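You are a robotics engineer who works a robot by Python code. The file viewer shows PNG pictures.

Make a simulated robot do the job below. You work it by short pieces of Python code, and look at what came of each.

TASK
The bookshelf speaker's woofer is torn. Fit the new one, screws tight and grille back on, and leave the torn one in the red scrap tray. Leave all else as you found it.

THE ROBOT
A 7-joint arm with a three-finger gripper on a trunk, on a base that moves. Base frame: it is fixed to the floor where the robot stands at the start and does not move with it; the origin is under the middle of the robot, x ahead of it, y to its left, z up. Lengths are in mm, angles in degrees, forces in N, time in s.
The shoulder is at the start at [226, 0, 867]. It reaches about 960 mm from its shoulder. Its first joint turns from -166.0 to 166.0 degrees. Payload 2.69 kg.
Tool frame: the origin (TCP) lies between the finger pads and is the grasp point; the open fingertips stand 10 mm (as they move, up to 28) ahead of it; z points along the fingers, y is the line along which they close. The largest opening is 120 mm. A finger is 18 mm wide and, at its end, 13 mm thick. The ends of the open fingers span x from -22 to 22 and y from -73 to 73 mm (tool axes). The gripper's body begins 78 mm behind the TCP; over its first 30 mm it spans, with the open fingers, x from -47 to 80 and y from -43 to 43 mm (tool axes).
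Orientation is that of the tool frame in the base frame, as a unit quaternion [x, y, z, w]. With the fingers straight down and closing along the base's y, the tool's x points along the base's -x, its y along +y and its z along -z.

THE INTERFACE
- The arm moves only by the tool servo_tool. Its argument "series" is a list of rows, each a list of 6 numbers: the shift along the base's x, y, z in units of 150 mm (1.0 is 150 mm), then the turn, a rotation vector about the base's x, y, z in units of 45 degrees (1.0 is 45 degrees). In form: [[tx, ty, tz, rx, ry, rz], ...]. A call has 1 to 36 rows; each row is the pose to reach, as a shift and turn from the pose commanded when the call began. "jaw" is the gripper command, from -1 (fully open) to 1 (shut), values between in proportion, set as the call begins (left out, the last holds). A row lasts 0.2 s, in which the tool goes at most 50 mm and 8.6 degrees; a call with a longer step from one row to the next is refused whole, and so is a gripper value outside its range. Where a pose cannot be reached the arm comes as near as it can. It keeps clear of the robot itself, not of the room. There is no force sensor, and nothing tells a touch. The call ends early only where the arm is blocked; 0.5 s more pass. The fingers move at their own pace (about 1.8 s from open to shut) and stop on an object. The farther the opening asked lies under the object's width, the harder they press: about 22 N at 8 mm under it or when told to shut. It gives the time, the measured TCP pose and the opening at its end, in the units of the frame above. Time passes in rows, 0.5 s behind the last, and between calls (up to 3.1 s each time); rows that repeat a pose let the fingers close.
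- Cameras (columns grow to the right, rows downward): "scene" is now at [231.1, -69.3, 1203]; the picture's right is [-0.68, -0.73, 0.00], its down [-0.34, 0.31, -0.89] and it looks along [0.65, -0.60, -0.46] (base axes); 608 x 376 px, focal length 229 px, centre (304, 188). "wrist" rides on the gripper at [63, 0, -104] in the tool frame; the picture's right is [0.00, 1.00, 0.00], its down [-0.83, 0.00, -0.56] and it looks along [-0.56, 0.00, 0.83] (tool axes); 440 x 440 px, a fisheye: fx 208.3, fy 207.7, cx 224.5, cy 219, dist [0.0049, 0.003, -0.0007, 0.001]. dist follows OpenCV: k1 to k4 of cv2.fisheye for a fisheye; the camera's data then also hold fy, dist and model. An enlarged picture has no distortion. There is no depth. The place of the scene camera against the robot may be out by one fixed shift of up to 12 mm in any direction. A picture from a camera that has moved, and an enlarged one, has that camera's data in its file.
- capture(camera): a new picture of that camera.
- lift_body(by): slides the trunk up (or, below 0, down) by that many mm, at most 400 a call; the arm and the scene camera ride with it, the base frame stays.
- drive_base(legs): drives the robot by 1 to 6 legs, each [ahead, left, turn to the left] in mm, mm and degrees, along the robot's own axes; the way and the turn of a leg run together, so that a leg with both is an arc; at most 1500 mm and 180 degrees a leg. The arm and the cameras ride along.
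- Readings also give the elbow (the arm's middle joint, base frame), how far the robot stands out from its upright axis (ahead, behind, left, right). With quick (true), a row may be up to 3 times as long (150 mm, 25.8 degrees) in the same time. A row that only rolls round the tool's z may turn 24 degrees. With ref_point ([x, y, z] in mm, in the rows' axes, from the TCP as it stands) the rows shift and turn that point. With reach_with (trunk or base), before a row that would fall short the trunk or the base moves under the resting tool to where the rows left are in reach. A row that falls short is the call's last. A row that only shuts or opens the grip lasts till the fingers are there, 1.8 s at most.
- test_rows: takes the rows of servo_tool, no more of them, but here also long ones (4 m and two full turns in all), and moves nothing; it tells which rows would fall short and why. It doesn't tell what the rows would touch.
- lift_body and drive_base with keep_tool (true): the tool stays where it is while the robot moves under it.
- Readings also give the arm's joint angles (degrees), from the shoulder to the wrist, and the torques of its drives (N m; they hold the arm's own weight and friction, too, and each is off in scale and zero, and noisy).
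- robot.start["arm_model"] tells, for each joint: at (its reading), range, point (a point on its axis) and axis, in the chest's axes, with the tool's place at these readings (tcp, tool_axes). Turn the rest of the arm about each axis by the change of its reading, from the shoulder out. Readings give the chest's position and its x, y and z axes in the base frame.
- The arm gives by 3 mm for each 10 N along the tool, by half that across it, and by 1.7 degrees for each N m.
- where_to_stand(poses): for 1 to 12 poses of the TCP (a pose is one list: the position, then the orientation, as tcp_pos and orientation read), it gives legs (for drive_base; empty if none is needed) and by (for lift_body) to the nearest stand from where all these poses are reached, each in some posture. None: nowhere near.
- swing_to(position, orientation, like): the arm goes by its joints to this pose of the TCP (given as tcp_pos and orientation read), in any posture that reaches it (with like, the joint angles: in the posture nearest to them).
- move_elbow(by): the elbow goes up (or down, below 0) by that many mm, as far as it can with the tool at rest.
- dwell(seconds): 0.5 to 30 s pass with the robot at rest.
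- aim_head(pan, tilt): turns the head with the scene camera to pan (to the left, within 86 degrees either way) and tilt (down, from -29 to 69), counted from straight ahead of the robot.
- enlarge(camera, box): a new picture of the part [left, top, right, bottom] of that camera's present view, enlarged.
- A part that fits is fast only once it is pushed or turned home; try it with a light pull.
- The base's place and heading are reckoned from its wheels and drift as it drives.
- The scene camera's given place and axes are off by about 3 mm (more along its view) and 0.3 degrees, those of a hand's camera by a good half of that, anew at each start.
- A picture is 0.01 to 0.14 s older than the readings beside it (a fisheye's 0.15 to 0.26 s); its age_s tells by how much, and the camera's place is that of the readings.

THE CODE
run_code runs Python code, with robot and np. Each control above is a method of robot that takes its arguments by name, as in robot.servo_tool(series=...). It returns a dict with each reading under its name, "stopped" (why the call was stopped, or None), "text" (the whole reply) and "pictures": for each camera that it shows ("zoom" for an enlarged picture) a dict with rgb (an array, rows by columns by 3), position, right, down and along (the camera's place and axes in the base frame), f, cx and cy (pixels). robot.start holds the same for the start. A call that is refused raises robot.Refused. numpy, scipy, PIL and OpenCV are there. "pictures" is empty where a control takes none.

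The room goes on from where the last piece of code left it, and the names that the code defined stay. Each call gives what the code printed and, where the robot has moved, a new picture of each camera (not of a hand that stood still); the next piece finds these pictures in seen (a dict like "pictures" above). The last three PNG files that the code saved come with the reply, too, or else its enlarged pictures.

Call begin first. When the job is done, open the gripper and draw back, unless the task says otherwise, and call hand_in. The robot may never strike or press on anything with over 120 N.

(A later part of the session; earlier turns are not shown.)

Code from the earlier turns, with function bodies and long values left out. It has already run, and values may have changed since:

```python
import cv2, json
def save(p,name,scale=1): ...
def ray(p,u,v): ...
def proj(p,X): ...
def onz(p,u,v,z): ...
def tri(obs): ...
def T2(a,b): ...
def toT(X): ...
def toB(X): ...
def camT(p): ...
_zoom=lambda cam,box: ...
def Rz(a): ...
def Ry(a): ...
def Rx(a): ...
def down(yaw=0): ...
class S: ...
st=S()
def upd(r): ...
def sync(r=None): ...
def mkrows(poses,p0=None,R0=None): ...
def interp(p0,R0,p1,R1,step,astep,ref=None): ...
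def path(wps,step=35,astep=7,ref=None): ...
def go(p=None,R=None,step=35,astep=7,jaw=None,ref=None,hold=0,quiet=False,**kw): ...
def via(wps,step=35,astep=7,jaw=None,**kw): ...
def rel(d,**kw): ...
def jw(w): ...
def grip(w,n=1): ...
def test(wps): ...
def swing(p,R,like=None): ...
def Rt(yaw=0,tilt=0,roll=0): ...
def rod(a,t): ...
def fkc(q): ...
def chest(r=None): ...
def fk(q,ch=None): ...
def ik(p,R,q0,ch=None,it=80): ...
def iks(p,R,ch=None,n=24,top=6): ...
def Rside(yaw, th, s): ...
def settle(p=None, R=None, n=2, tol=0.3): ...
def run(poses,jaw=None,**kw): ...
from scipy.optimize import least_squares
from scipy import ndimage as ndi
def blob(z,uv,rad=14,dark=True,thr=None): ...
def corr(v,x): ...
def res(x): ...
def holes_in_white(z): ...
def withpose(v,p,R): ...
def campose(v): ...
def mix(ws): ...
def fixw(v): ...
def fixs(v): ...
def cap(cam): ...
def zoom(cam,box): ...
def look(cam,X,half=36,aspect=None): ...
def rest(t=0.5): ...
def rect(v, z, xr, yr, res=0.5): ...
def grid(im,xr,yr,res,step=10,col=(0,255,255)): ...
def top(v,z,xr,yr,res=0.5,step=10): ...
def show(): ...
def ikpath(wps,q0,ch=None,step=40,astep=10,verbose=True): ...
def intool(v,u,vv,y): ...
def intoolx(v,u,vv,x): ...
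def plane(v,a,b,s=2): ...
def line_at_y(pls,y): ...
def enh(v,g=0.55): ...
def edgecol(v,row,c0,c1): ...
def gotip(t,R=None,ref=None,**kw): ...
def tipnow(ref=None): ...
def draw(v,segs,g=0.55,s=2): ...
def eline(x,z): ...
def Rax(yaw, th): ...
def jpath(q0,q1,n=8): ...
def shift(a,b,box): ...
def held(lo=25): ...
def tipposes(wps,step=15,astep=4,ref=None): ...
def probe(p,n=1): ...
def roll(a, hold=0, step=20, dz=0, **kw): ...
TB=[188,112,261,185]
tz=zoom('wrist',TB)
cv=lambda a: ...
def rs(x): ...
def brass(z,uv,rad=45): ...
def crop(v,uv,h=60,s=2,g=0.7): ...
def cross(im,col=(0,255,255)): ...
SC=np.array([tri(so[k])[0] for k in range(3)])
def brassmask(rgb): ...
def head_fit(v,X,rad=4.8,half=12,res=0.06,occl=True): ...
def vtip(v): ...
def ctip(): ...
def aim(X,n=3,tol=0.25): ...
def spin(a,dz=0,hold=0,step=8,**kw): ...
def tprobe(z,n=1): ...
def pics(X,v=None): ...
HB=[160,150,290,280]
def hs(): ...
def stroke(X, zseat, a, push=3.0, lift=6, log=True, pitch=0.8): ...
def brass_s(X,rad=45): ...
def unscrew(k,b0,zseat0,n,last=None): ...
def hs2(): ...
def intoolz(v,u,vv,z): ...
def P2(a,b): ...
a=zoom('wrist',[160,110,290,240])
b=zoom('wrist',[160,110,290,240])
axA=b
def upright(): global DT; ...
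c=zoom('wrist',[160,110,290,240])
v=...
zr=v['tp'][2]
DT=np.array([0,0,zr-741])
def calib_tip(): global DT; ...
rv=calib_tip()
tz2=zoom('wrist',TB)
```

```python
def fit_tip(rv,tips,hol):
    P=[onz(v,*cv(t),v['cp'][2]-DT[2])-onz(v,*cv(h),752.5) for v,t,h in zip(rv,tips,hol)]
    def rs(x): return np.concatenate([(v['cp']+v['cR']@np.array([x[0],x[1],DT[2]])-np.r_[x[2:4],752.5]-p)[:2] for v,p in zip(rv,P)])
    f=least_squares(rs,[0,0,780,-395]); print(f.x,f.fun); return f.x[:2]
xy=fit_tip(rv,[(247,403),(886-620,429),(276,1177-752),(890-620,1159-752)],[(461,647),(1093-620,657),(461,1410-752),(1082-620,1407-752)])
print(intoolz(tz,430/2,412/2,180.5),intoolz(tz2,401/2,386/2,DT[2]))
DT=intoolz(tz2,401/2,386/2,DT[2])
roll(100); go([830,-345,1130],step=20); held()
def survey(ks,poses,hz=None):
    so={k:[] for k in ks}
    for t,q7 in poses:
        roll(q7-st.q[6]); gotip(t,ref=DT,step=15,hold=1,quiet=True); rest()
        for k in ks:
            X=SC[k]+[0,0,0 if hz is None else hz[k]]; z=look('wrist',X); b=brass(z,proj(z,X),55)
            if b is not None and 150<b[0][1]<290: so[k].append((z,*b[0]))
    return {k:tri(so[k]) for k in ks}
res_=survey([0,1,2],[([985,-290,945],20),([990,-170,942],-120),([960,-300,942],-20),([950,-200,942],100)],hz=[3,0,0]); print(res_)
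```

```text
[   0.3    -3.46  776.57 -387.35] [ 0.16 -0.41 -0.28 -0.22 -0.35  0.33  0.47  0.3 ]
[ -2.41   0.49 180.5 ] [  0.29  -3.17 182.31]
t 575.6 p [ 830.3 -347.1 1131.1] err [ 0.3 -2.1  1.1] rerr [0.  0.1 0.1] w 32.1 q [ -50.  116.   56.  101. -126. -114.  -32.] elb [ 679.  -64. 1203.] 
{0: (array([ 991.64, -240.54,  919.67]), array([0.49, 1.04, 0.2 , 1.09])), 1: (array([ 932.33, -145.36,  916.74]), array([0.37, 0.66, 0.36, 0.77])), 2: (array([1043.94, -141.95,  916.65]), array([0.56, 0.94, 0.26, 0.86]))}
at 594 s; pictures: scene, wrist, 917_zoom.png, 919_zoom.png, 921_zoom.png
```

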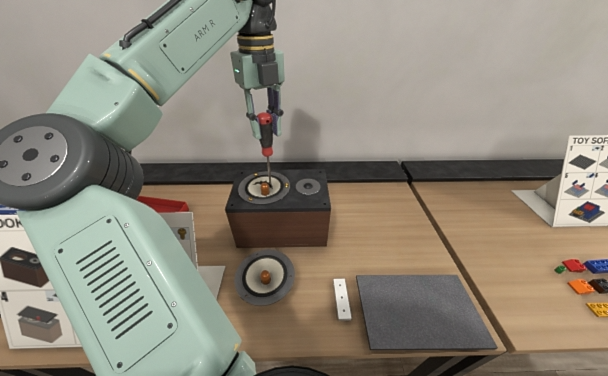

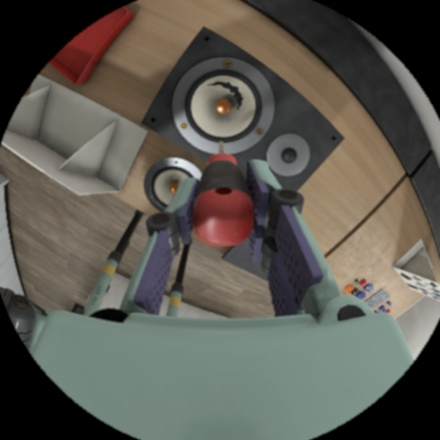

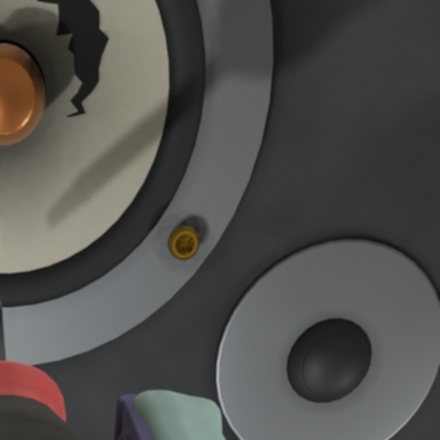

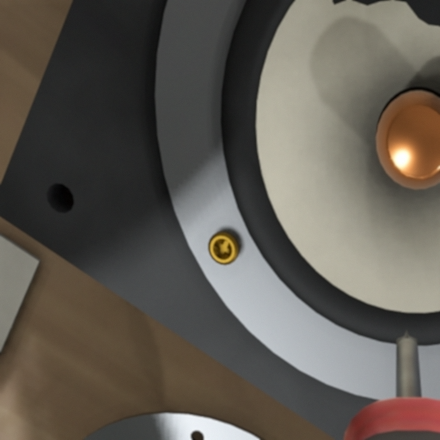

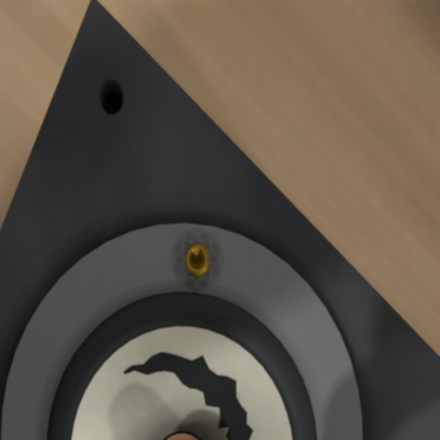

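```python
SC=np.array([[991.6,-240.5,915.5],[932.3,-145.4,915.5],[1043.9,-142.0,915.5]])
def gspin(a,inc=20,lim=0.13,dzper=0.0,verbose=True):
    done=0; log=[]
    while abs(done)<abs(a)-1e-6:
        d=np.sign(a)*min(inc,abs(a)-abs(done)); spin(d,dz=-d/360*dzper,step=7); done+=d
        log.append('%d:%.2f/%.1f'%(done,st.tau[6],(st.p+st.R@DT)[2]))
        if abs(st.tau[6])>lim: break
    if verbose: print('   ',' '.join(log))
    return done
gotip([*SC[0][:2],940],ref=DT,step=15,quiet=True); roll(135-st.q[6]); gotip([*SC[0][:2],924],ref=DT,step=5,hold=1,quiet=True)
v,im=aim(SC[0]+[0,0,3],n=2,tol=0.4); P0=pics(SC[0]+[0,0,5],v)
for z in (919,917,915,913.5): v=tprobe(z)
P1=pics(SC[0]+[0,0,5],v)
save(np.vstack([P0,P1]),'a.png'); save(im,'b.png')
```

```text
aim off [-1.62  0.6 ] tip [ 992.8 -241.2  925.2] cmd [ 991.6 -240.5  924. ] r 4.28
   aim off [ 0.32 -0.51] tip [ 991.5 -239.   924.2] cmd [ 990.  -239.9  924. ] r 4.27
   aim off [-0.97  0.43] tip [ 992.9 -240.8  924.8] cmd [ 990.3 -240.4  924. ] r 4.27
919 tip [ 991.3 -240.4  920.3] dz 1.3 [19.7  -7.33 -1.85 -0.26  0.01 -0.02] 32.1
917 tip [ 991.1 -240.6  919.3] dz 2.3 [18.54 -6.26 -1.55  0.01  0.01 -0.02] 32.1
915 tip [ 991.  -240.5  919.3] dz 4.3 [16.13 -4.83 -0.66 -0.16  0.12 -0.05] 32.1
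913.5 tip [ 991.2 -241.3  919.6] dz 6.1 [15.53 -4.31 -0.86 -0.32 -0.08  0.  ] 32.1
at 604 s; pictures: scene, wrist, a.png, b.png
```

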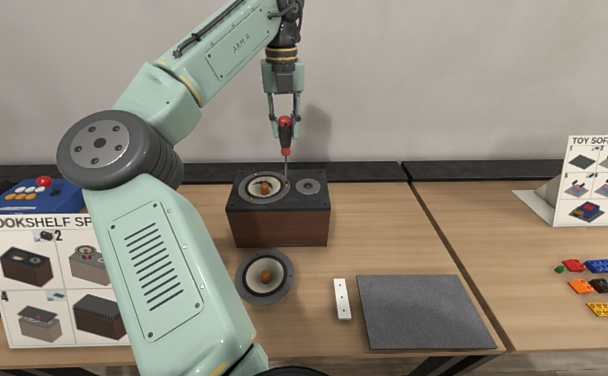

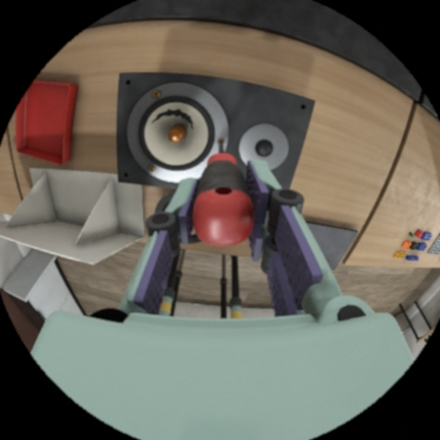

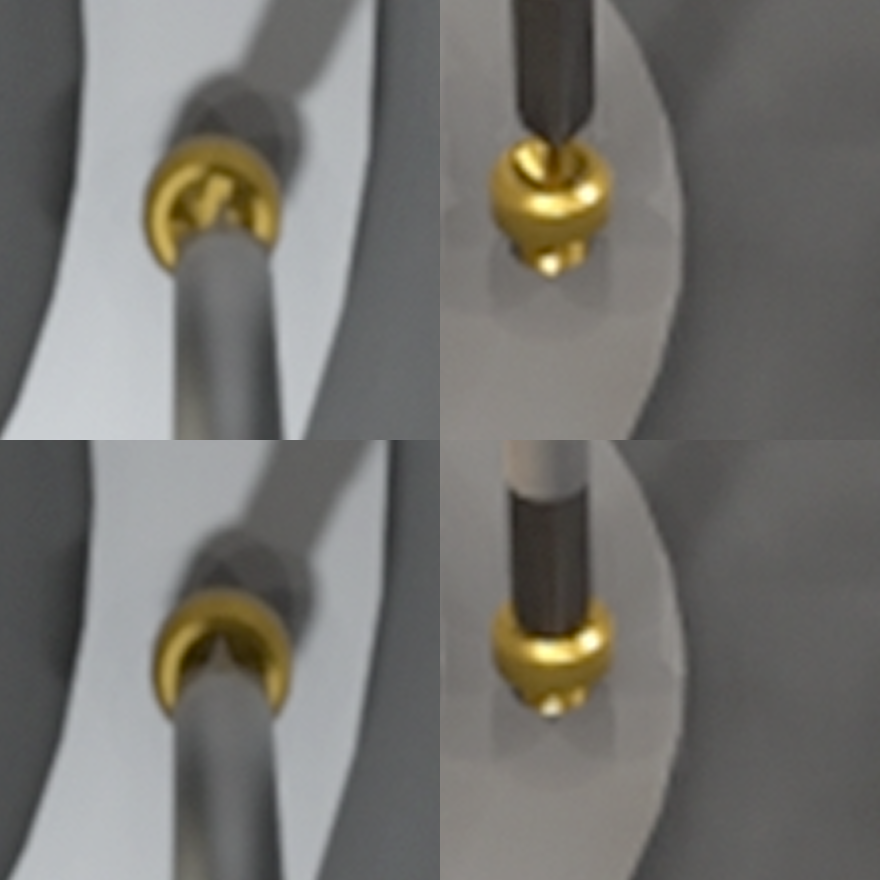

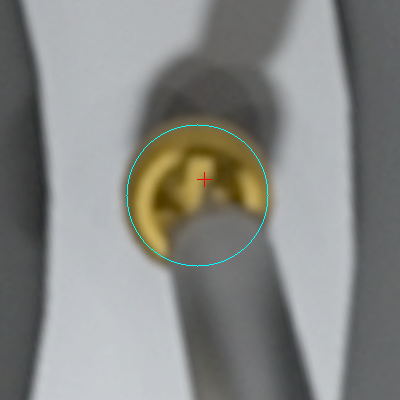

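```python
v=tprobe(916); hA=zoom('wrist',HB)
def hs(): return shift(hA,zoom('wrist',HB),(165,125,265,170))
d=gspin(-100,inc=10,lim=0.12); v=zoom('wrist',TB); print(d,vtip(v),hs()); P0=pics(SC[0]+[0,0,5],v)
save(P0,'a.png',1.5)
```

```text
916 tip [ 991.1 -240.4  919.7] dz 3.7 [17.06 -5.68 -1.24 -0.23  0.1  -0.04] 32.1
    -10:-0.03/919.6 -20:-0.03/919.0 -30:-0.07/919.3 -40:-0.03/919.3 -50:-0.06/919.1 -60:-0.02/919.3 -70:-0.04/919.3 -80:-0.01/918.9 -90:-0.05/918.9 -100:-0.06/918.6
-100 [ 990.63 -239.98  918.8 ] (28, 159, 0.7)
at 613 s; pictures: scene, wrist, a.png
```

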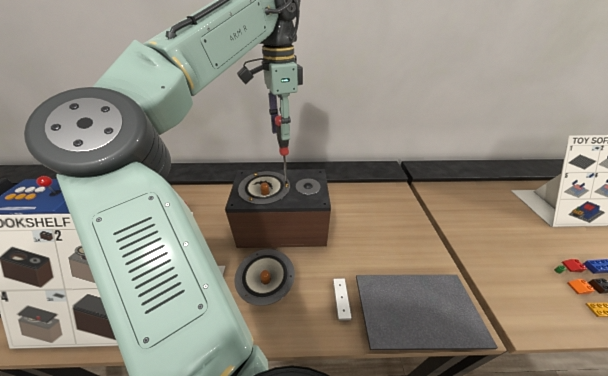

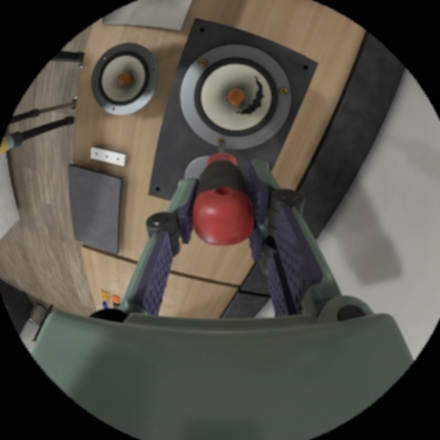

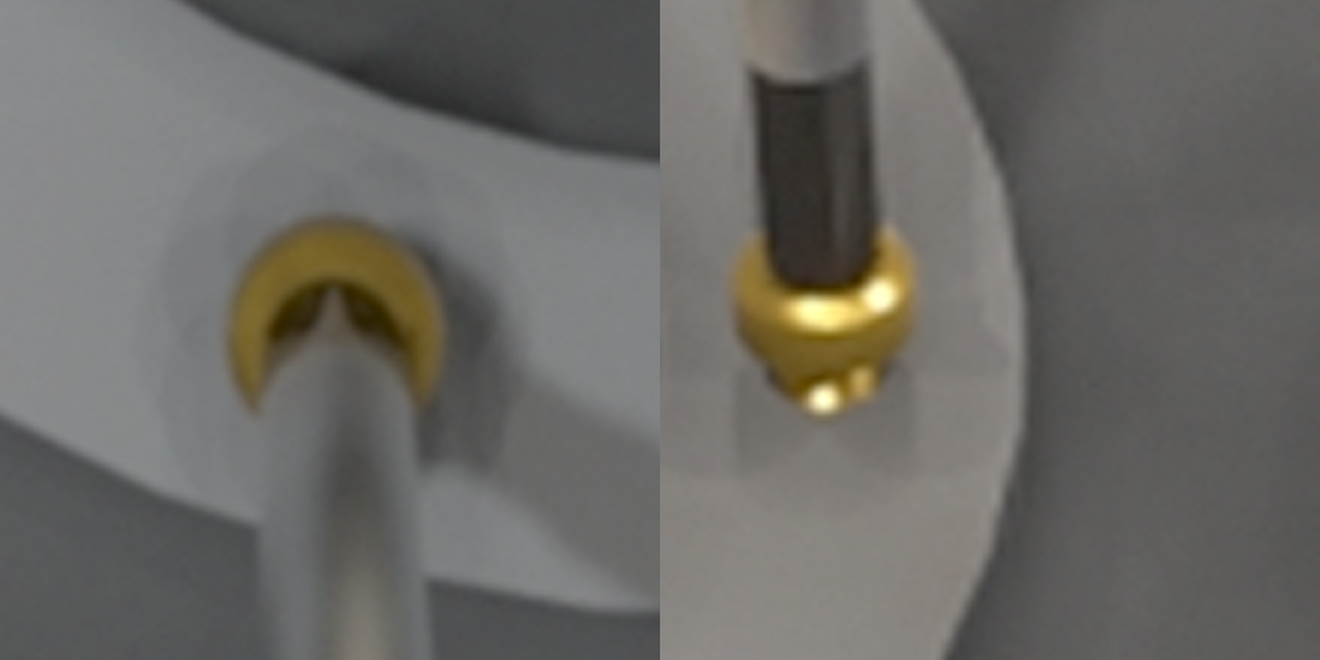

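```python
def hpos():
    v=zoom('wrist',HB); im=cv2.GaussianBlur(v['rgb'],(0,0),1.5).astype(float)
    m=(im[...,0]>1.7*im[...,1])&(im[...,0]>1.6*im[...,2])&(im[...,0]>25); m=ndi.binary_opening(m,iterations=3); lab,n=ndi.label(m)
    k=lab[260,212] or lab[230,212] or lab[290,212]; mm=ndi.binary_fill_holes(lab==k); ys,xs=np.nonzero(mm[:,190:235]); 
    return (int(ys.min()),int(ys.max()))
print(hpos()); b0,_=brass_s(SC[0]+[0,0,3])
d=gspin(-170,inc=17,lim=0.12,dzper=0.7); v=zoom('wrist',TB); print(d,vtip(v),hpos()); P0=pics(SC[0]+[0,0,5],v)
v=tprobe(921); v=tprobe(926); P1=pics(SC[0]+[0,0,5],v); print(b0,brass_s(SC[0]+[0,0,3])[0],brass_s(SC[1])[0],brass_s(SC[2])[0])
save(np.vstack([P0,P1]),'a.png')
```

```text
(132, 318)
    -17:-0.03/918.6 -34:-0.01/918.5 -51:-0.08/918.7 -68:-0.04/919.3 -85:-0.06/919.3 -102:-0.06/919.0 -119:-0.06/920.1 -136:-0.08/919.2 -153:-0.01/918.8 -170:-0.02/919.1
-170 [ 991.08 -241.23  919.4 ] (132, 317)
921 tip [ 991.7 -241.4  921.2] dz 0.2 [19.62 -7.96 -3.53 -0.23  0.14 -0.03] 32.1
926 tip [ 990.9 -242.   926. ] dz 0.0 [19.47 -7.77 -3.5  -0.04  0.03 -0.03] 32.1
[ 991.6  -234.4   921.28] [ 991.6  -234.51  922.38] [ 932.3  -140.45  921.43] [1043.9  -136.33  920.47]
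at 626 s; pictures: scene, wrist, a.png
```

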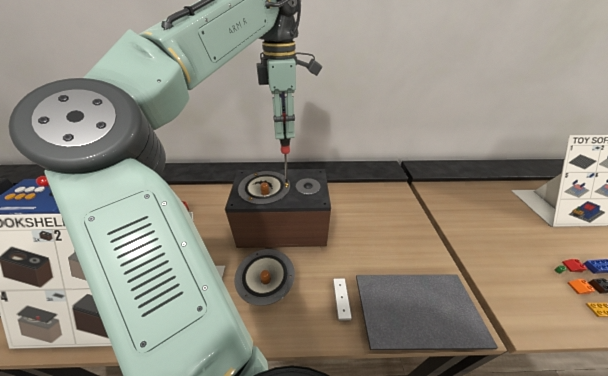

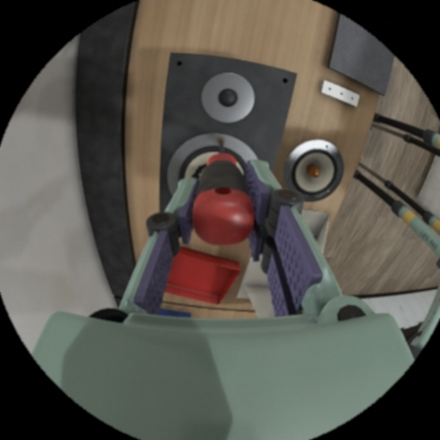

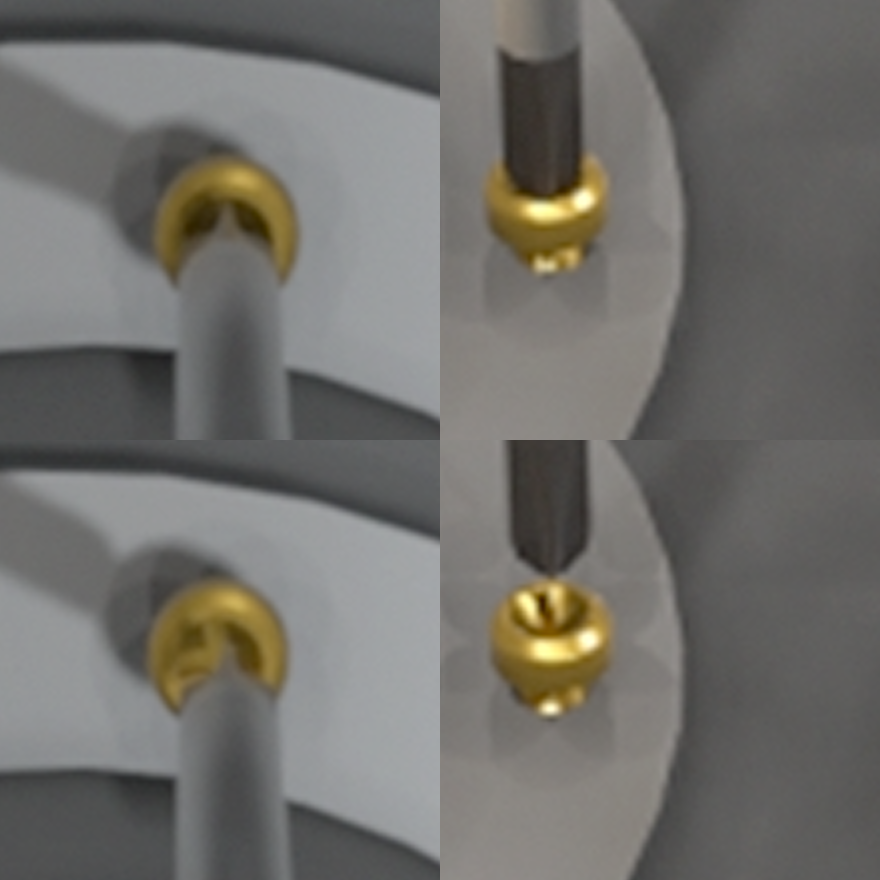

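```python
def stroke2(X,zseat,a,push=3.0,lift=7,inc=27,lim=0.12,pitch=0.7,q0=None):
    q0=(135 if a<0 else -135) if q0 is None else q0
    back=-a if abs(st.q[6]-a-q0)<25 else q0-st.q[6]
    t=ctip(); roll(back); gotip([t[0],t[1],zseat+lift-1],ref=DT,step=5,hold=1,quiet=True)
    rest(); v=zoom('wrist',TB); c,im=head_fit(v,X); e=(c-vtip(v))[:2]
    t=ctip(); g=0.7 if np.linalg.norm(e)>0.4 else 0
    gotip([t[0]+g*e[0],t[1]+g*e[1],zseat-push],ref=DT,step=2.5,hold=1,quiet=True); rest(); v0=zoom('wrist',TB)
    print('  off',e.round(2),'seat',vtip(v0).round(1))
    d=gspin(a,inc=inc,lim=lim,dzper=pitch); v1=zoom('wrist',TB); P=pics(X+[0,0,2],v1)
    t=ctip(); gotip([t[0],t[1],zseat+lift+1],ref=DT,step=2,hold=1,quiet=True); rest()
    print('  turned',d,'end',vtip(v1).round(1),'handle',hpos())
    return P,d
b0,s0_=brass_s(SC[0]+[0,0,3])
P,d=stroke2(SC[0]+[0,0,3.3],918.7,-270); b1,s1_=brass_s(SC[0]+[0,0,3]); print(b0,b1)
save(np.vstack([P,np.hstack([crop(s,proj(s,SC[0]+[0,0,5]),h=55,s=4) for s in (s0_,s1_)])]),'a.png')
```

```text
off [0.11 0.02] seat [ 991.7 -239.6  919.8]
    -27:-0.01/919.5 -54:0.02/919.3 -81:-0.07/919.5 -108:-0.04/919.1 -135:-0.03/919.1 -162:-0.05/919.2 -189:-0.05/919.2 -216:-0.03/919.2 -243:-0.02/918.7 -270:-0.07/919.5
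  turned -270 end [ 991.8 -241.5  919.7] handle (132, 317)
[ 991.6  -234.29  922.36] [ 991.6  -234.44  922.38]
at 646 s; pictures: scene, wrist, a.png
```

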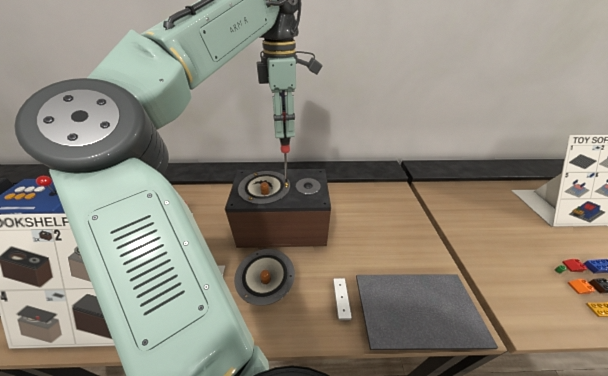

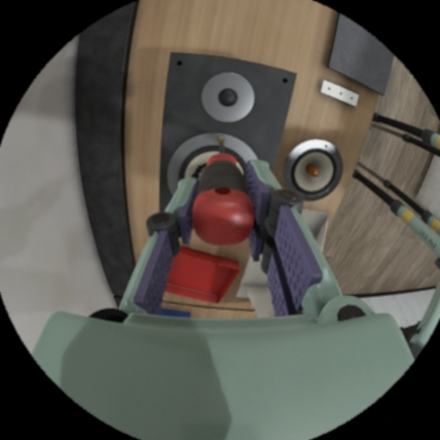

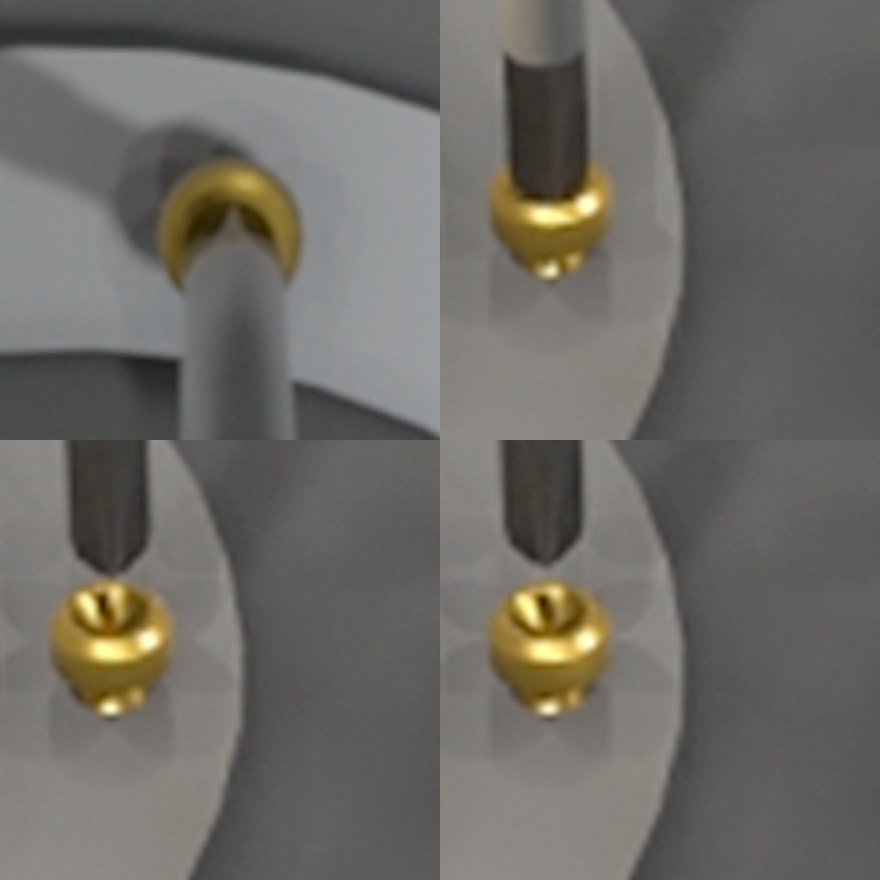

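```python
def goto_screw(k,q7=135,h=0):
    t=ctip(); gotip([t[0],t[1],938],ref=DT,step=8,quiet=True); gotip([*SC[k][:2],938],ref=DT,step=12,quiet=True); roll(q7-st.q[6]); gotip([*SC[k][:2],924+h],ref=DT,step=5,hold=1)
    v,im=aim(SC[k]+[0,0,h],n=1,tol=0.4); return v
def unscrew(k,n,b0,lastinc=27):
    T=[]; rest(); b,s=brass_s(SC[k])
    for i in range(n):
        h=max(0,b[2]-b0); 
        P,d=stroke2(SC[k]+[0,0,h],915.6+h,-270,inc=27 if h<2.35 else 10); bp=b; b,s=brass_s(SC[k]+[0,0,h])
        T.append(np.vstack([P[:,440:],crop(s,proj(s,SC[k]+[0,0,5]),h=55,s=4)])); print('  out by %.2f'%(b[2]-b0))
        if d!=-270 or b[2]-bp[2]<0.12 or abs(hpos()[0]-132)>10: break
    save(np.hstack(T[-4:]),'a.png')
v=goto_screw(1); rest(); B0=[919.4,brass_s(SC[1])[0][2],None]; print(B0)
unscrew(1,3,B0[1])
```

```text
t 654.3 p [ 932.4 -150.7 1107. ] err [-0.6 -2.2  0.7] rerr [-0.  -0.  -0.1] w 32.1 q [ -61.  113.   67.   82. -112. -114.  131.] elb [ 637.  -14. 1184.] 
   aim off [0.8  0.89] tip [ 931.4 -146.2  924.8] cmd [ 932.3 -145.4  924. ] r 4.35
   aim off [-0.08 -0.01] tip [ 932.9 -146.3  924.6] cmd [ 933.1 -144.5  924. ] r 4.30
[919.4, np.float64(921.4638762368418), None]
  off [-0.39 -0.28] seat [ 932.2 -144.5  917.8]
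    -27:-0.09/915.6 -54:-0.10/915.6 -81:-0.07/916.6 -108:-0.07/915.6 -135:0.04/915.9 -162:0.01/917.1 -189:-0.02/916.9 -216:0.00/916.8 -243:-0.08/915.7 -270:-0.07/915.7
  turned -270 end [ 933.3 -145.   916.2] handle (133, 346)
  out by 0.51
  off [-2.21  0.34] seat [ 933.8 -145.7  920.6]
    -27:-0.04/919.7 -54:-0.08/918.1 -81:-0.06/919.5 -108:-0.02/919.4 -135:-0.02/919.8 -162:-0.06/919.8 -189:-0.03/920.7 -216:0.03/920.7 -243:-0.06/919.2 -270:-0.06/920.0
  turned -270 end [ 932.1 -144.9  920.3] handle (136, 341)
  out by 0.97
  off [ 0.18 -0.8 ] seat [ 929.9 -144.4  916.8]
    -27:-0.01/917.8 -54:-0.05/917.8 -81:-0.04/917.3 -108:0.01/916.4 -135:-0.06/918.0 -162:-0.03/917.6 -189:-0.09/916.4 -216:-0.10/918.1 -243:-0.03/916.7 -270:0.02/918.4
  turned -270 end [ 934.  -145.6  918.2] handle (133, 341)
  out by 1.60
at 716 s; pictures: scene, wrist, a.png
```

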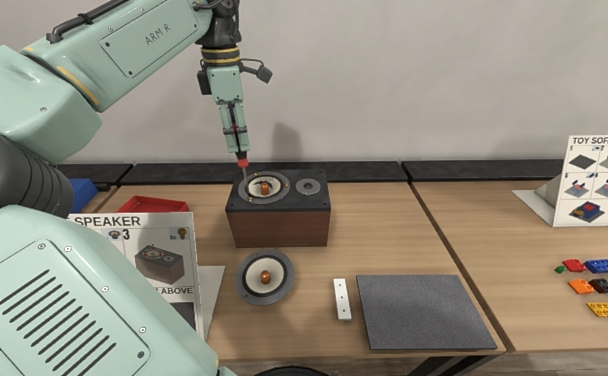

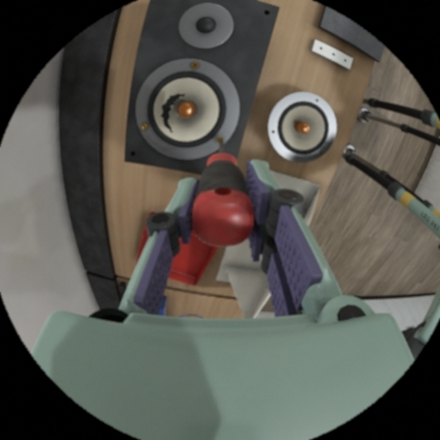

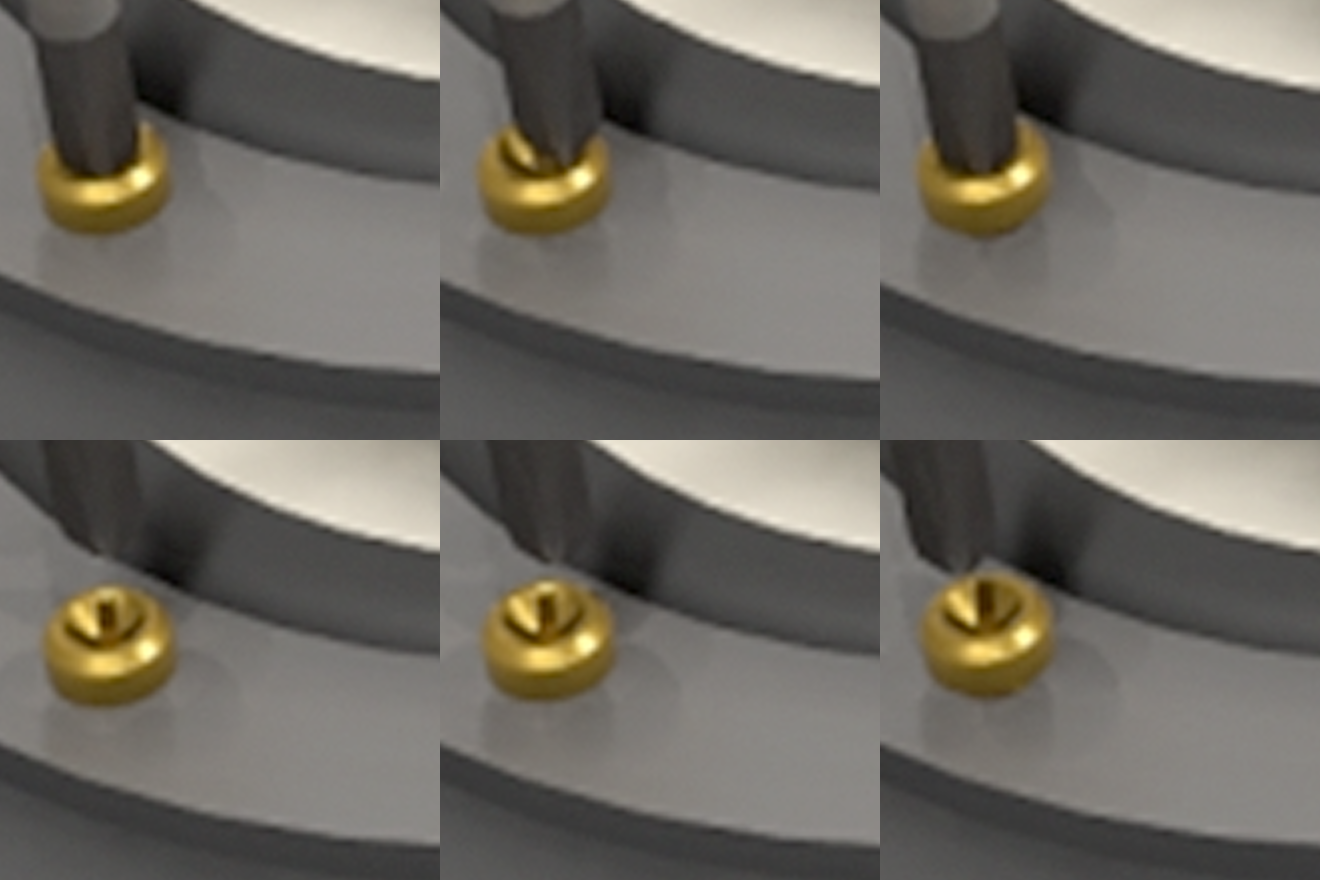

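```python
def seat(X,zseat,push=3.0,lift=6,tries=3):
    for k in range(tries):
        t=ctip(); gotip([t[0],t[1],zseat+lift],ref=DT,step=4,hold=1,quiet=True); es=[]
        for i in range(4):
            rest(); v=zoom('wrist',TB); c,im=head_fit(v,X); e=(c-vtip(v))[:2]; es.append(e.round(1))
            if np.linalg.norm(e)<0.65: break
            gotip(ctip()+np.r_[0.75*e,0],ref=DT,step=3,hold=1,quiet=True)
        t=ctip(); gotip([t[0],t[1],zseat+1],ref=DT,step=2,quiet=True); gotip([t[0],t[1],zseat-push],ref=DT,step=2,hold=1,quiet=True); rest(); v0=zoom('wrist',TB)
        print('  off',*es,'seat',vtip(v0).round(1))
        if vtip(v0)[2]<zseat+2.3: return True
    return False
def stroke2(X,zseat,a,push=3.0,lift=7,inc=27,lim=0.13,pitch=0.7,q0=None):
    q0=(135 if a<0 else -135) if q0 is None else q0
    back=-a if abs(st.q[6]-a-q0)<25 else q0-st.q[6]
    if abs(back)>1: roll(back)
    if not seat(X,zseat,push): raise RuntimeError('no seat')
    d=gspin(a,inc=inc,lim=lim,dzper=pitch); v1=zoom('wrist',TB); P=pics(X+[0,0,2],v1)
    t=ctip(); gotip([t[0],t[1],zseat+lift+1],ref=DT,step=2,hold=1,quiet=True); rest()
    print('  turned',d,'end',vtip(v1).round(1),'handle',hpos())
    return P,d
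unscrew(1,3,B0[1])
```

```text
off [ 3.7 -2.3] [ 2.  -1.2] [-0.1 -0.3] seat [ 930.6 -145.1  917.2]
    -27:-0.05/918.1 -54:-0.05/917.0 -81:0.00/917.7 -108:-0.01/917.8 -135:-0.06/918.2 -162:-0.03/917.9 -189:-0.02/917.2 -216:-0.08/917.6 -243:-0.03/917.7 -270:0.02/918.0
  turned -270 end [ 932.9 -145.7  918.5] handle (134, 341)
  out by 2.39
  off [ 3.2 -2.6] [ 0.8 -1.1] [ 0.8 -0.1] [-0.2 -0.1] seat [ 932.1 -144.7  918.3]
    -10:-0.04/918.1 -20:-0.01/918.3 -30:0.02/917.4 -40:-0.05/917.5 -50:-0.07/917.5 -60:0.04/917.9 -70:0.00/919.0 -80:-0.05/919.0 -90:-0.04/919.1 -100:0.00/919.1 -110:-0.07/919.1 -120:0.01/917.6 -130:-0.06/917.6 -140:-0.02/918.9 -150:-0.02/918.9 -160:-0.05/918.1 -170:0.01/918.3 -180:-0.02/918.3 -190:0.02/918.1 -200:-0.02/918.4 -210:-0.02/918.5 -220:-0.05/919.1 -230:-0.06/919.1 -240:-0.08/918.1 -250:-0.07/917.2 -260:0.04/918.8 -270:-0.02/918.9
  turned -270 end [ 932.9 -145.3  918.6] handle (133, 343)
  out by 2.69
  off [ 4.  -2.5] [ 1.2 -1.1] [ 0.3 -0. ] seat [ 932.2 -144.1  918.9]
    -10:-0.02/919.3 -20:-0.02/919.5 -30:-0.05/919.6 -40:-0.02/919.6 -50:-0.10/919.6 -60:-0.05/919.2 -70:0.02/918.9 -80:-0.07/918.5 -90:-0.03/918.6 -100:-0.05/919.2 -110:-0.01/919.6 -120:-0.03/919.6 -130:-0.03/919.6 -140:0.00/919.6 -150:-0.04/919.5 -160:-0.03/920.0 -170:-0.06/918.9 -180:-0.01/918.0 -190:-0.06/919.7 -200:-0.02/919.7 -210:-0.06/919.1 -220:-0.06/919.2 -230:0.02/919.2 -240:0.02/919.2 -250:0.00/918.6 -260:-0.04/919.0 -270:-0.03/919.0
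  turned -270 end [ 933.2 -145.8  919.1] handle (133, 343)
  out by 2.99
at 806 s; pictures: scene, wrist, a.png
```

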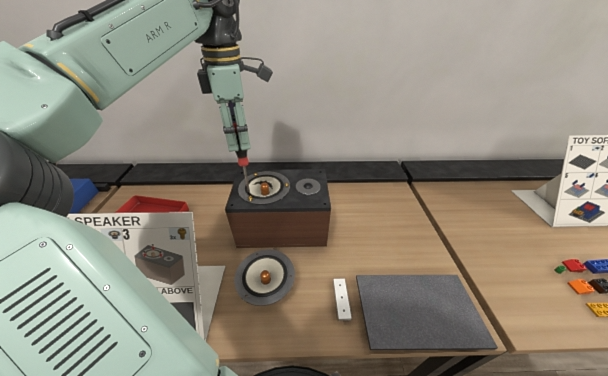

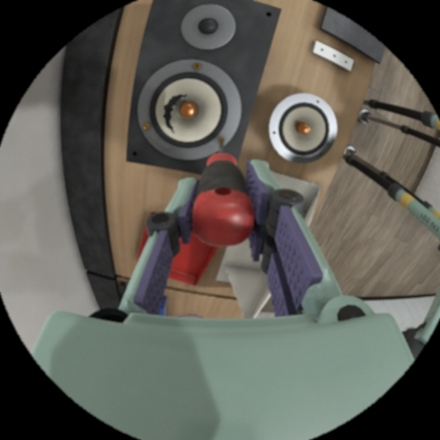

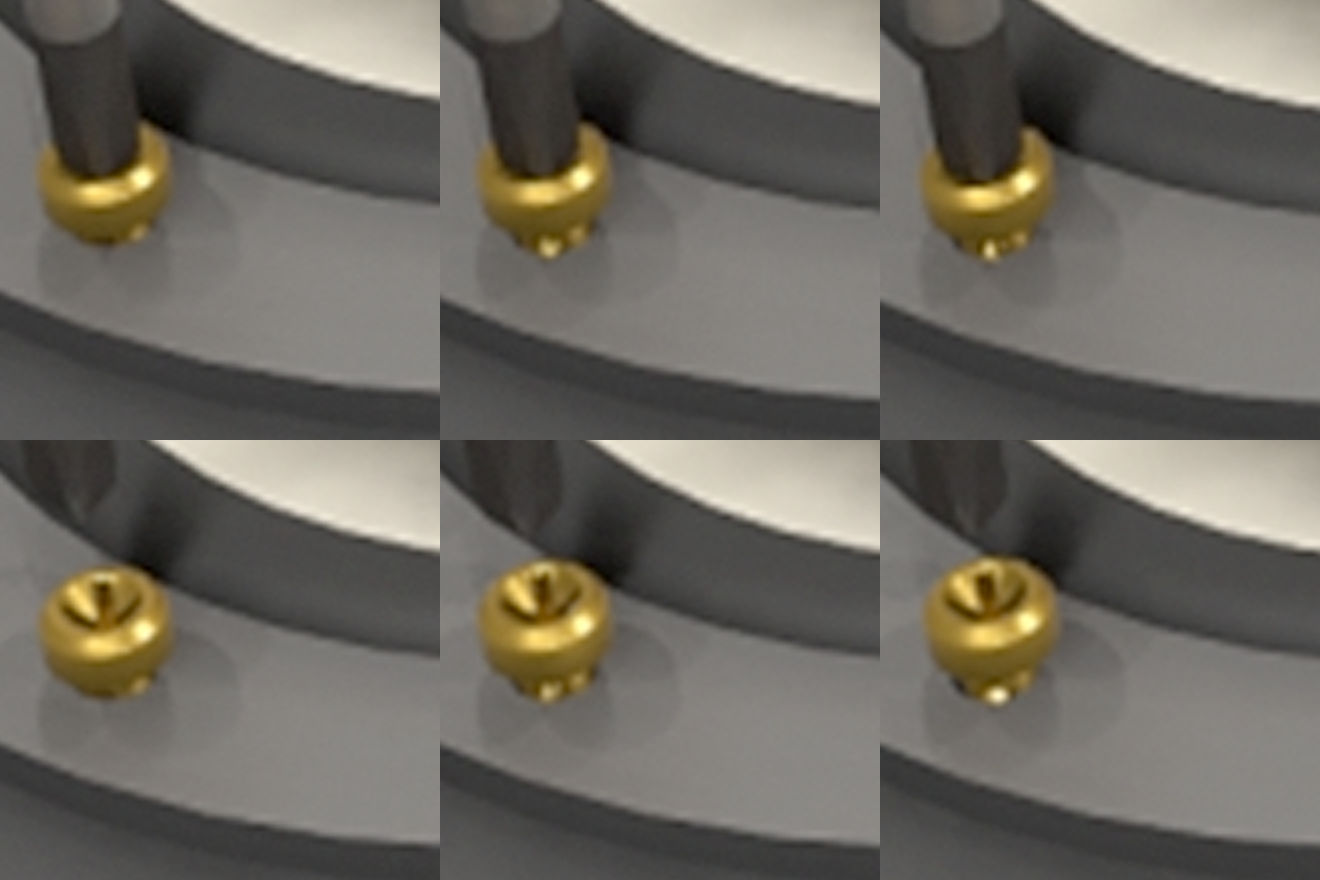

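```python
def stroke2(X,zseat,a,push=3.0,lift=7,inc=27,lim=0.13,pitch=0.7,q0=None):
    q0=(135 if a<0 else -135) if q0 is None else q0
    back=-a if abs(st.q[6]-a-q0)<25 else q0-st.q[6]
    t=ctip()
    if abs(back)>1: roll(back); gotip(t,ref=DT,step=5,quiet=True)
    if not seat(X,zseat,push): raise RuntimeError('no seat')
    d=gspin(a,inc=inc,lim=lim,dzper=pitch); v1=zoom('wrist',TB); P=pics(X+[0,0,2],v1)
    t=ctip(); gotip([t[0],t[1],zseat+lift+1],ref=DT,step=2,hold=1,quiet=True); rest()
    print('  turned',d,'end',vtip(v1).round(1),'handle',hpos())
    return P,d
unscrew(1,1,B0[1])
v=goto_screw(2); rest(); B0[2]=brass_s(SC[2])[0][2]; print(B0)
unscrew(2,3,B0[2])
```

```text
off [ 0.  -0.6] seat [ 931.8 -144.3  919.2]
    -10:-0.04/918.2 -20:-0.02/919.4 -30:0.03/919.4 -40:-0.07/917.4 -50:-0.01/917.4 -60:-0.01/919.6 -70:-0.01/919.6 -80:0.03/918.7 -90:-0.04/918.5 -100:-0.03/919.2 -110:0.00/919.2 -120:-0.01/918.3 -130:-0.03/919.1 -140:-0.03/918.8 -150:-0.05/919.3 -160:-0.06/918.1 -170:-0.04/919.5 -180:0.01/919.2 -190:-0.01/919.2 -200:-0.06/918.1 -210:-0.01/918.1 -220:-0.03/919.6 -230:-0.02/919.4 -240:-0.05/919.4 -250:-0.02/919.5 -260:-0.03/920.0 -270:0.04/920.0
  turned -270 end [ 932.8 -145.4  919.7] handle (134, 345)
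  out by 3.33
t 845.0 p [1045.7 -145.7 1108. ] err [ 0.3 -0.9  1.7] rerr [0.  0.2 0.3] w 32.1 q [ -40.  115.   79.   49. -103. -114.  133.] elb [ 721. -100. 1188.] 
   aim off [-0.31  0.01] tip [1044.6 -142.6  926.3] cmd [1043.9 -142.   924. ] r 4.45
[919.4, np.float64(921.4638762368418), np.float64(920.5855511147871)]
  off [-1.7  1.2] [-0.1 -0.3] seat [1043.8 -141.4  916.5]
    -27:0.00/916.9 -54:-0.04/916.2 -81:-0.01/916.1 -108:-0.04/916.2 -135:-0.03/915.8 -162:0.04/915.9 -189:-0.02/916.2 -216:-0.01/915.7 -243:-0.01/915.5 -270:-0.02/916.0
  turned -270 end [1044.7 -141.9  915.7] handle (134, 377)
  out by 0.37
  off [ 0.3 -0.7] [0.2 0.3] seat [1044.  -141.8  916.2]
    -27:-0.03/917.1 -54:-0.01/915.3 -81:-0.02/916.5 -108:-0.04/916.0 -135:0.00/916.6 -162:-0.05/916.7 -189:-0.04/917.6 -216:-0.03/916.8 -243:0.04/916.9 -270:-0.03/915.9
  turned -270 end [1045.5 -142.3  916.8] handle (133, 375)
  out by 0.89
  off [0.1 0. ] seat [1042.6 -141.7  920.4]
  off [ 0.9 -0.1] [ 0.9 -0.1] [-0.1  0.8] [-0.4 -0.2] seat [1044.5 -140.7  916.8]
    -27:0.01/917.8 -54:-0.03/916.9 -81:-0.06/917.0 -108:-0.04/917.5 -135:-0.04/917.7 -162:-0.03/916.9 -189:0.00/917.8 -216:0.02/916.9 -243:-0.05/916.6 -270:0.03/917.6
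  turned -270 end [1045.5 -141.4  917.8] handle (134, 378)
  out by 1.47
at 917 s; pictures: scene, wrist, a.png
```

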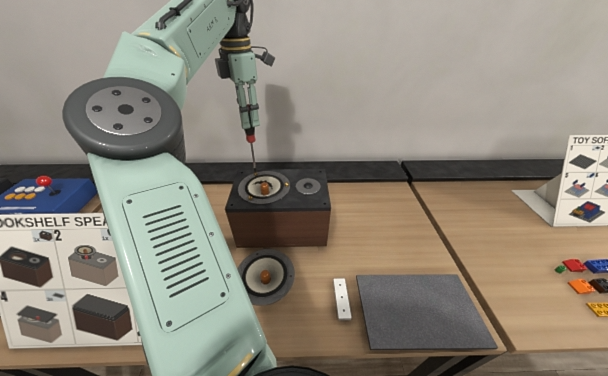

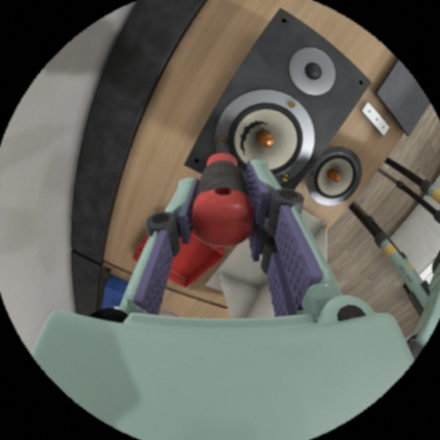

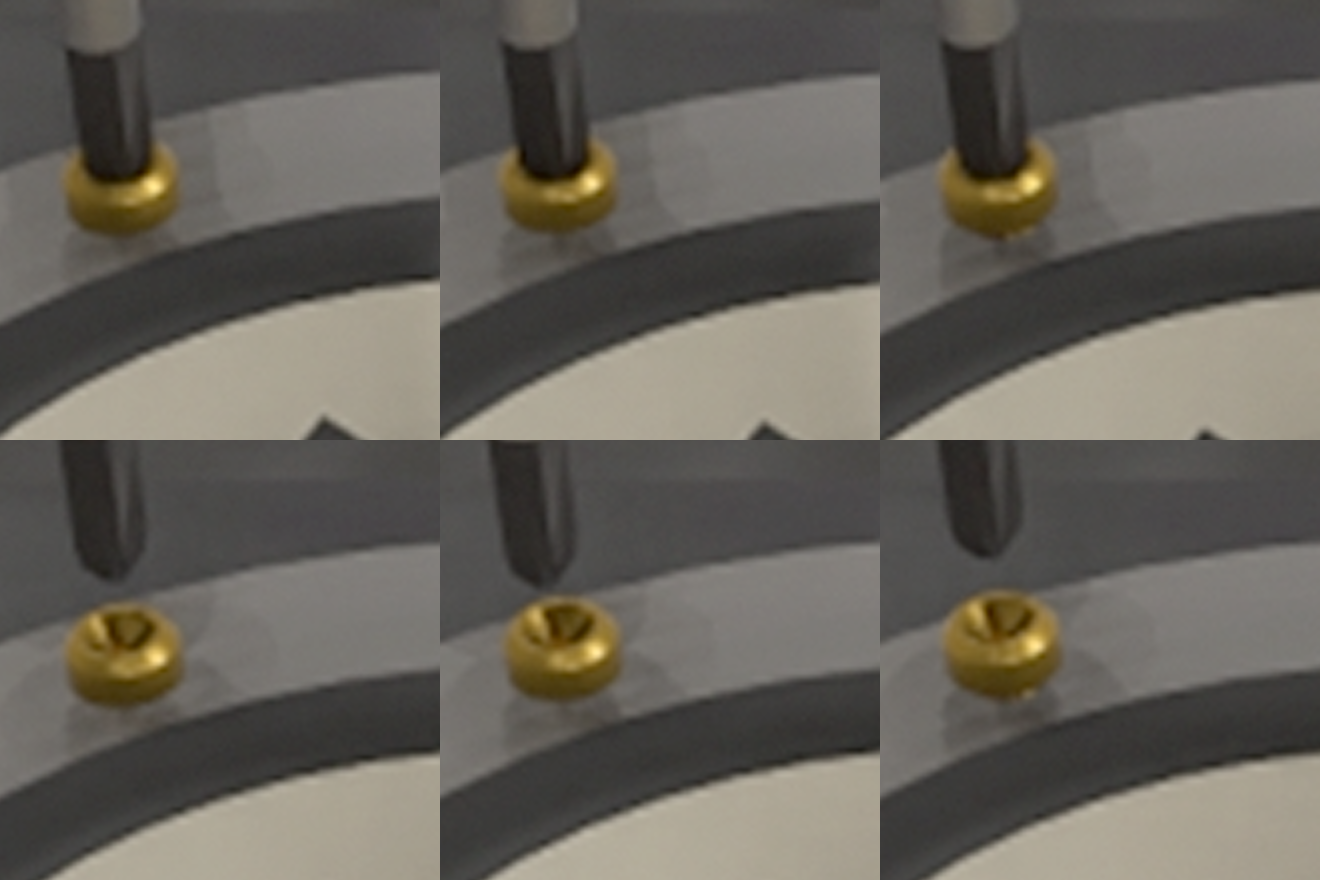

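```python
def unscrew(k,n,b0):
    T=[]; rest(); b,s=brass_s(SC[k])
    for i in range(n):
        h=max(0,b[2]-b0); 
        P,d=stroke2(SC[k]+[0,0,h],915.6+h,-270,inc=27 if h<2.35 else 14); bp=b; b,s=brass_s(SC[k]+[0,0,h])
        T.append(np.vstack([P[:,440:],crop(s,proj(s,SC[k]+[0,0,5]),h=55,s=4)])); print('  out by %.2f'%(b[2]-b0))
        if d!=-270 or b[2]-bp[2]<0.12 or abs(hpos()[0]-132)>10: break
    save(np.hstack(T[-4:]),'a.png')
unscrew(2,6,B0[2])
```

```text
off [ 0.9 -0.2] [-1.3  0.1] [-0.3 -0.9] [-0.4 -0.9] seat [1043.9 -143.2  920.8]
  off [0.3 1.6] [0.2 0.7] [-0.8 -0.3] [-0.8 -0.3] seat [1043.7 -141.   917.5]
    -27:-0.03/917.5 -54:-0.01/916.6 -81:-0.04/918.1 -108:-0.03/917.2 -135:-0.02/917.8 -162:0.05/918.3 -189:-0.09/917.4 -216:0.03/918.3 -243:-0.04/918.3 -270:0.04/918.9
  turned -270 end [1045.9 -141.7  918.6] handle (135, 371)
  out by 1.85
  off [-0.8  0.4] [0.7 0.5] [0.6 0.5] [-0.4 -0.6] seat [1043.4 -141.3  918. ]
    -27:0.01/918.2 -54:0.00/917.7 -81:-0.06/917.9 -108:-0.01/918.6 -135:-0.05/918.0 -162:0.00/918.6 -189:0.02/918.6 -216:0.03/917.7 -243:-0.05/917.4 -270:0.04/918.9
  turned -270 end [1044.2 -141.8  919.7] handle (135, 369)
  out by 1.96
at 975 s; pictures: scene, wrist, a.png
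```

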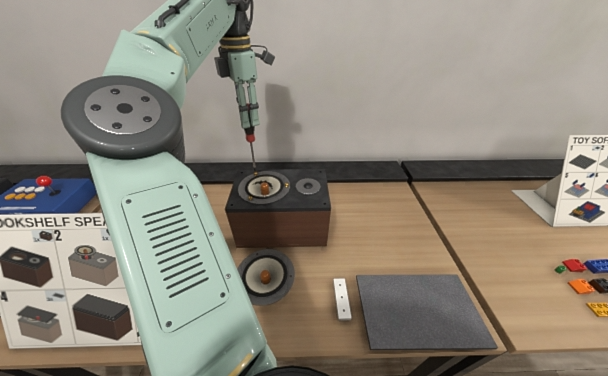

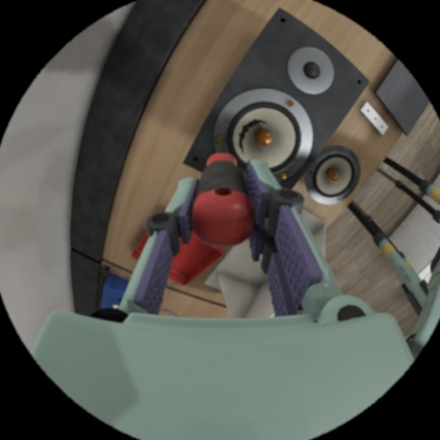

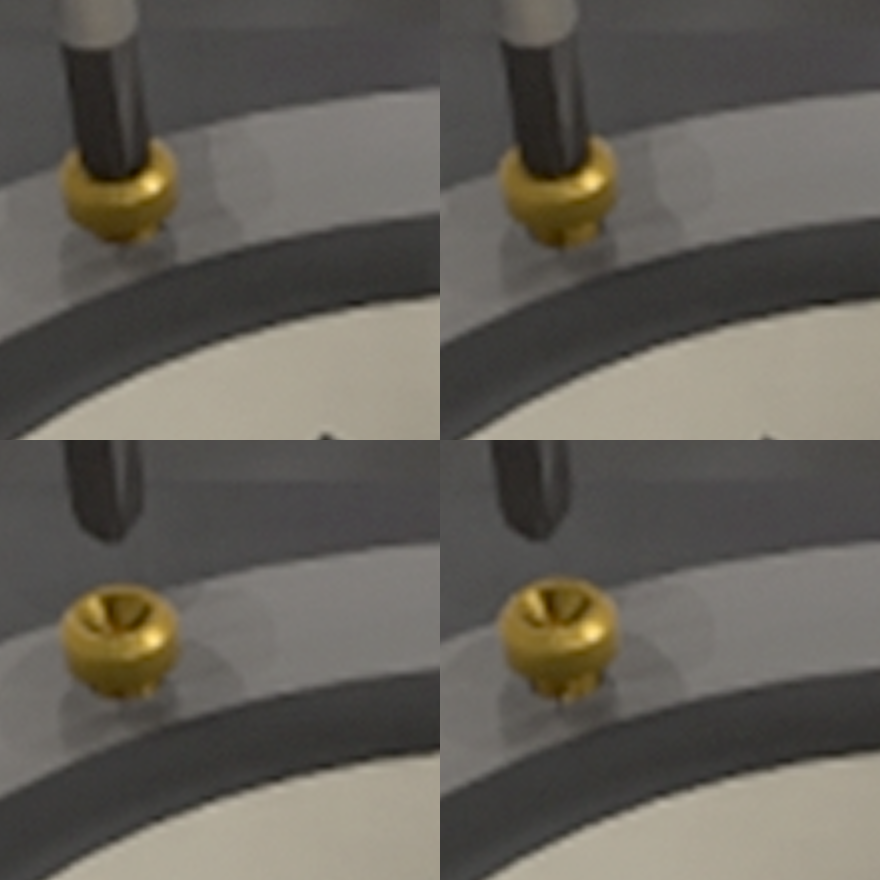

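```python
def tops():
    s=look('scene',SC.mean(0)+[0,0,0],half=28); out=[]
    im=cv2.GaussianBlur(s['rgb'].astype(np.float32),(0,0),0.8); yel=(im[...,0]+im[...,1])/2-im[...,2]
    for X in SC:
        c=proj(s,X+[0,-5.5,6]); u,v=int(c[0]),int(c[1]); m=brassmask(s['rgb'])[v-35:v+35,u-25:u+25]
        lab,n=ndi.label(ndi.binary_opening(m)); 
        if n==0: out.append(np.nan); continue
        k=1+np.argmax([(lab==i).sum() for i in range(1,n+1)]); ys,xs=np.nonzero(lab==k); uc=int(round(xs.mean()))+u-25; top_=ys.min()+v-35
        col=yel[top_-6:top_+6,uc-4:uc+5].mean(1); th=(col[0]+col[-4:].mean())/2; i=np.argmax(col>th); vv=top_-6+i-1+(th-col[i-1])/(col[i]-col[i-1])
        o,d=ray(s,uc,vv); out.append((o+d*(X[0]-o[0])/d[0])[2])
    return np.array(out),s
def unscrew(k,n,h,ref=0):
    T=[]; rest(); a,s=tops(); print('tops',a,a[k]-a[ref])
    for i in range(n):
        P,d=stroke2(SC[k]+[0,0,h],915.8+h,-270,inc=27 if h<2.2 else 15); b,s=tops(); dh=(b[k]-b[ref])-(a[k]-a[ref]); a=b; h+=dh
        s=look('scene',SC[k],half=19); T.append(np.vstack([P[:,440:],crop(s,proj(s,SC[k]+[0,0,5]),h=55,s=4)])); print('  tops',b,'rose %.2f h %.2f'%(dh,h))
        if d!=-270 or dh<0.15 or abs(hpos()[0]-132)>10: break
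    save(np.hstack(T[-4:]),'a.png')
unscrew(2,4,2.45)
```

```text
tops [927.28 929.44 927.83] 0.5454620048608376
  off [0.2 0.2] seat [1043.7 -140.5  918.8]
    -15:-0.05/918.3 -30:-0.05/917.4 -45:-0.02/919.2 -60:-0.07/918.4 -75:0.01/919.0 -90:0.03/919.5 -105:-0.05/919.8 -120:0.03/918.5 -135:-0.02/918.0 -150:-0.06/919.5 -165:-0.03/920.1 -180:0.00/920.0 -195:-0.01/919.5 -210:-0.02/918.8 -225:0.05/919.3 -240:0.01/919.0 -255:-0.02/919.0 -270:0.03/918.9
  turned -270 end [1044.3 -141.   918.9] handle (135, 369)
  tops [926.89 929.38 928.03] rose 0.59 h 3.04
  off [1.4 0.9] [-0.2 -0. ] seat [1044.2 -140.8  919.9]
    -15:0.02/918.5 -30:-0.05/919.7 -45:-0.05/919.5 -60:0.07/919.5 -75:0.05/919.6 -90:-0.04/918.8 -105:-0.05/919.3 -120:-0.06/918.1 -135:-0.03/920.2 -150:-0.06/919.9 -165:-0.02/919.0 -180:-0.05/919.2 -195:0.02/919.5 -210:-0.01/920.2 -225:0.00/920.2 -240:-0.05/918.3 -255:-0.01/918.6 -270:0.00/918.6
  turned -270 end [1045.2 -139.5  919.3] handle (135, 373)
  tops [926.8  929.18 927.61] rose -0.32 h 2.72
at 1031 s; pictures: scene, wrist, a.png
```

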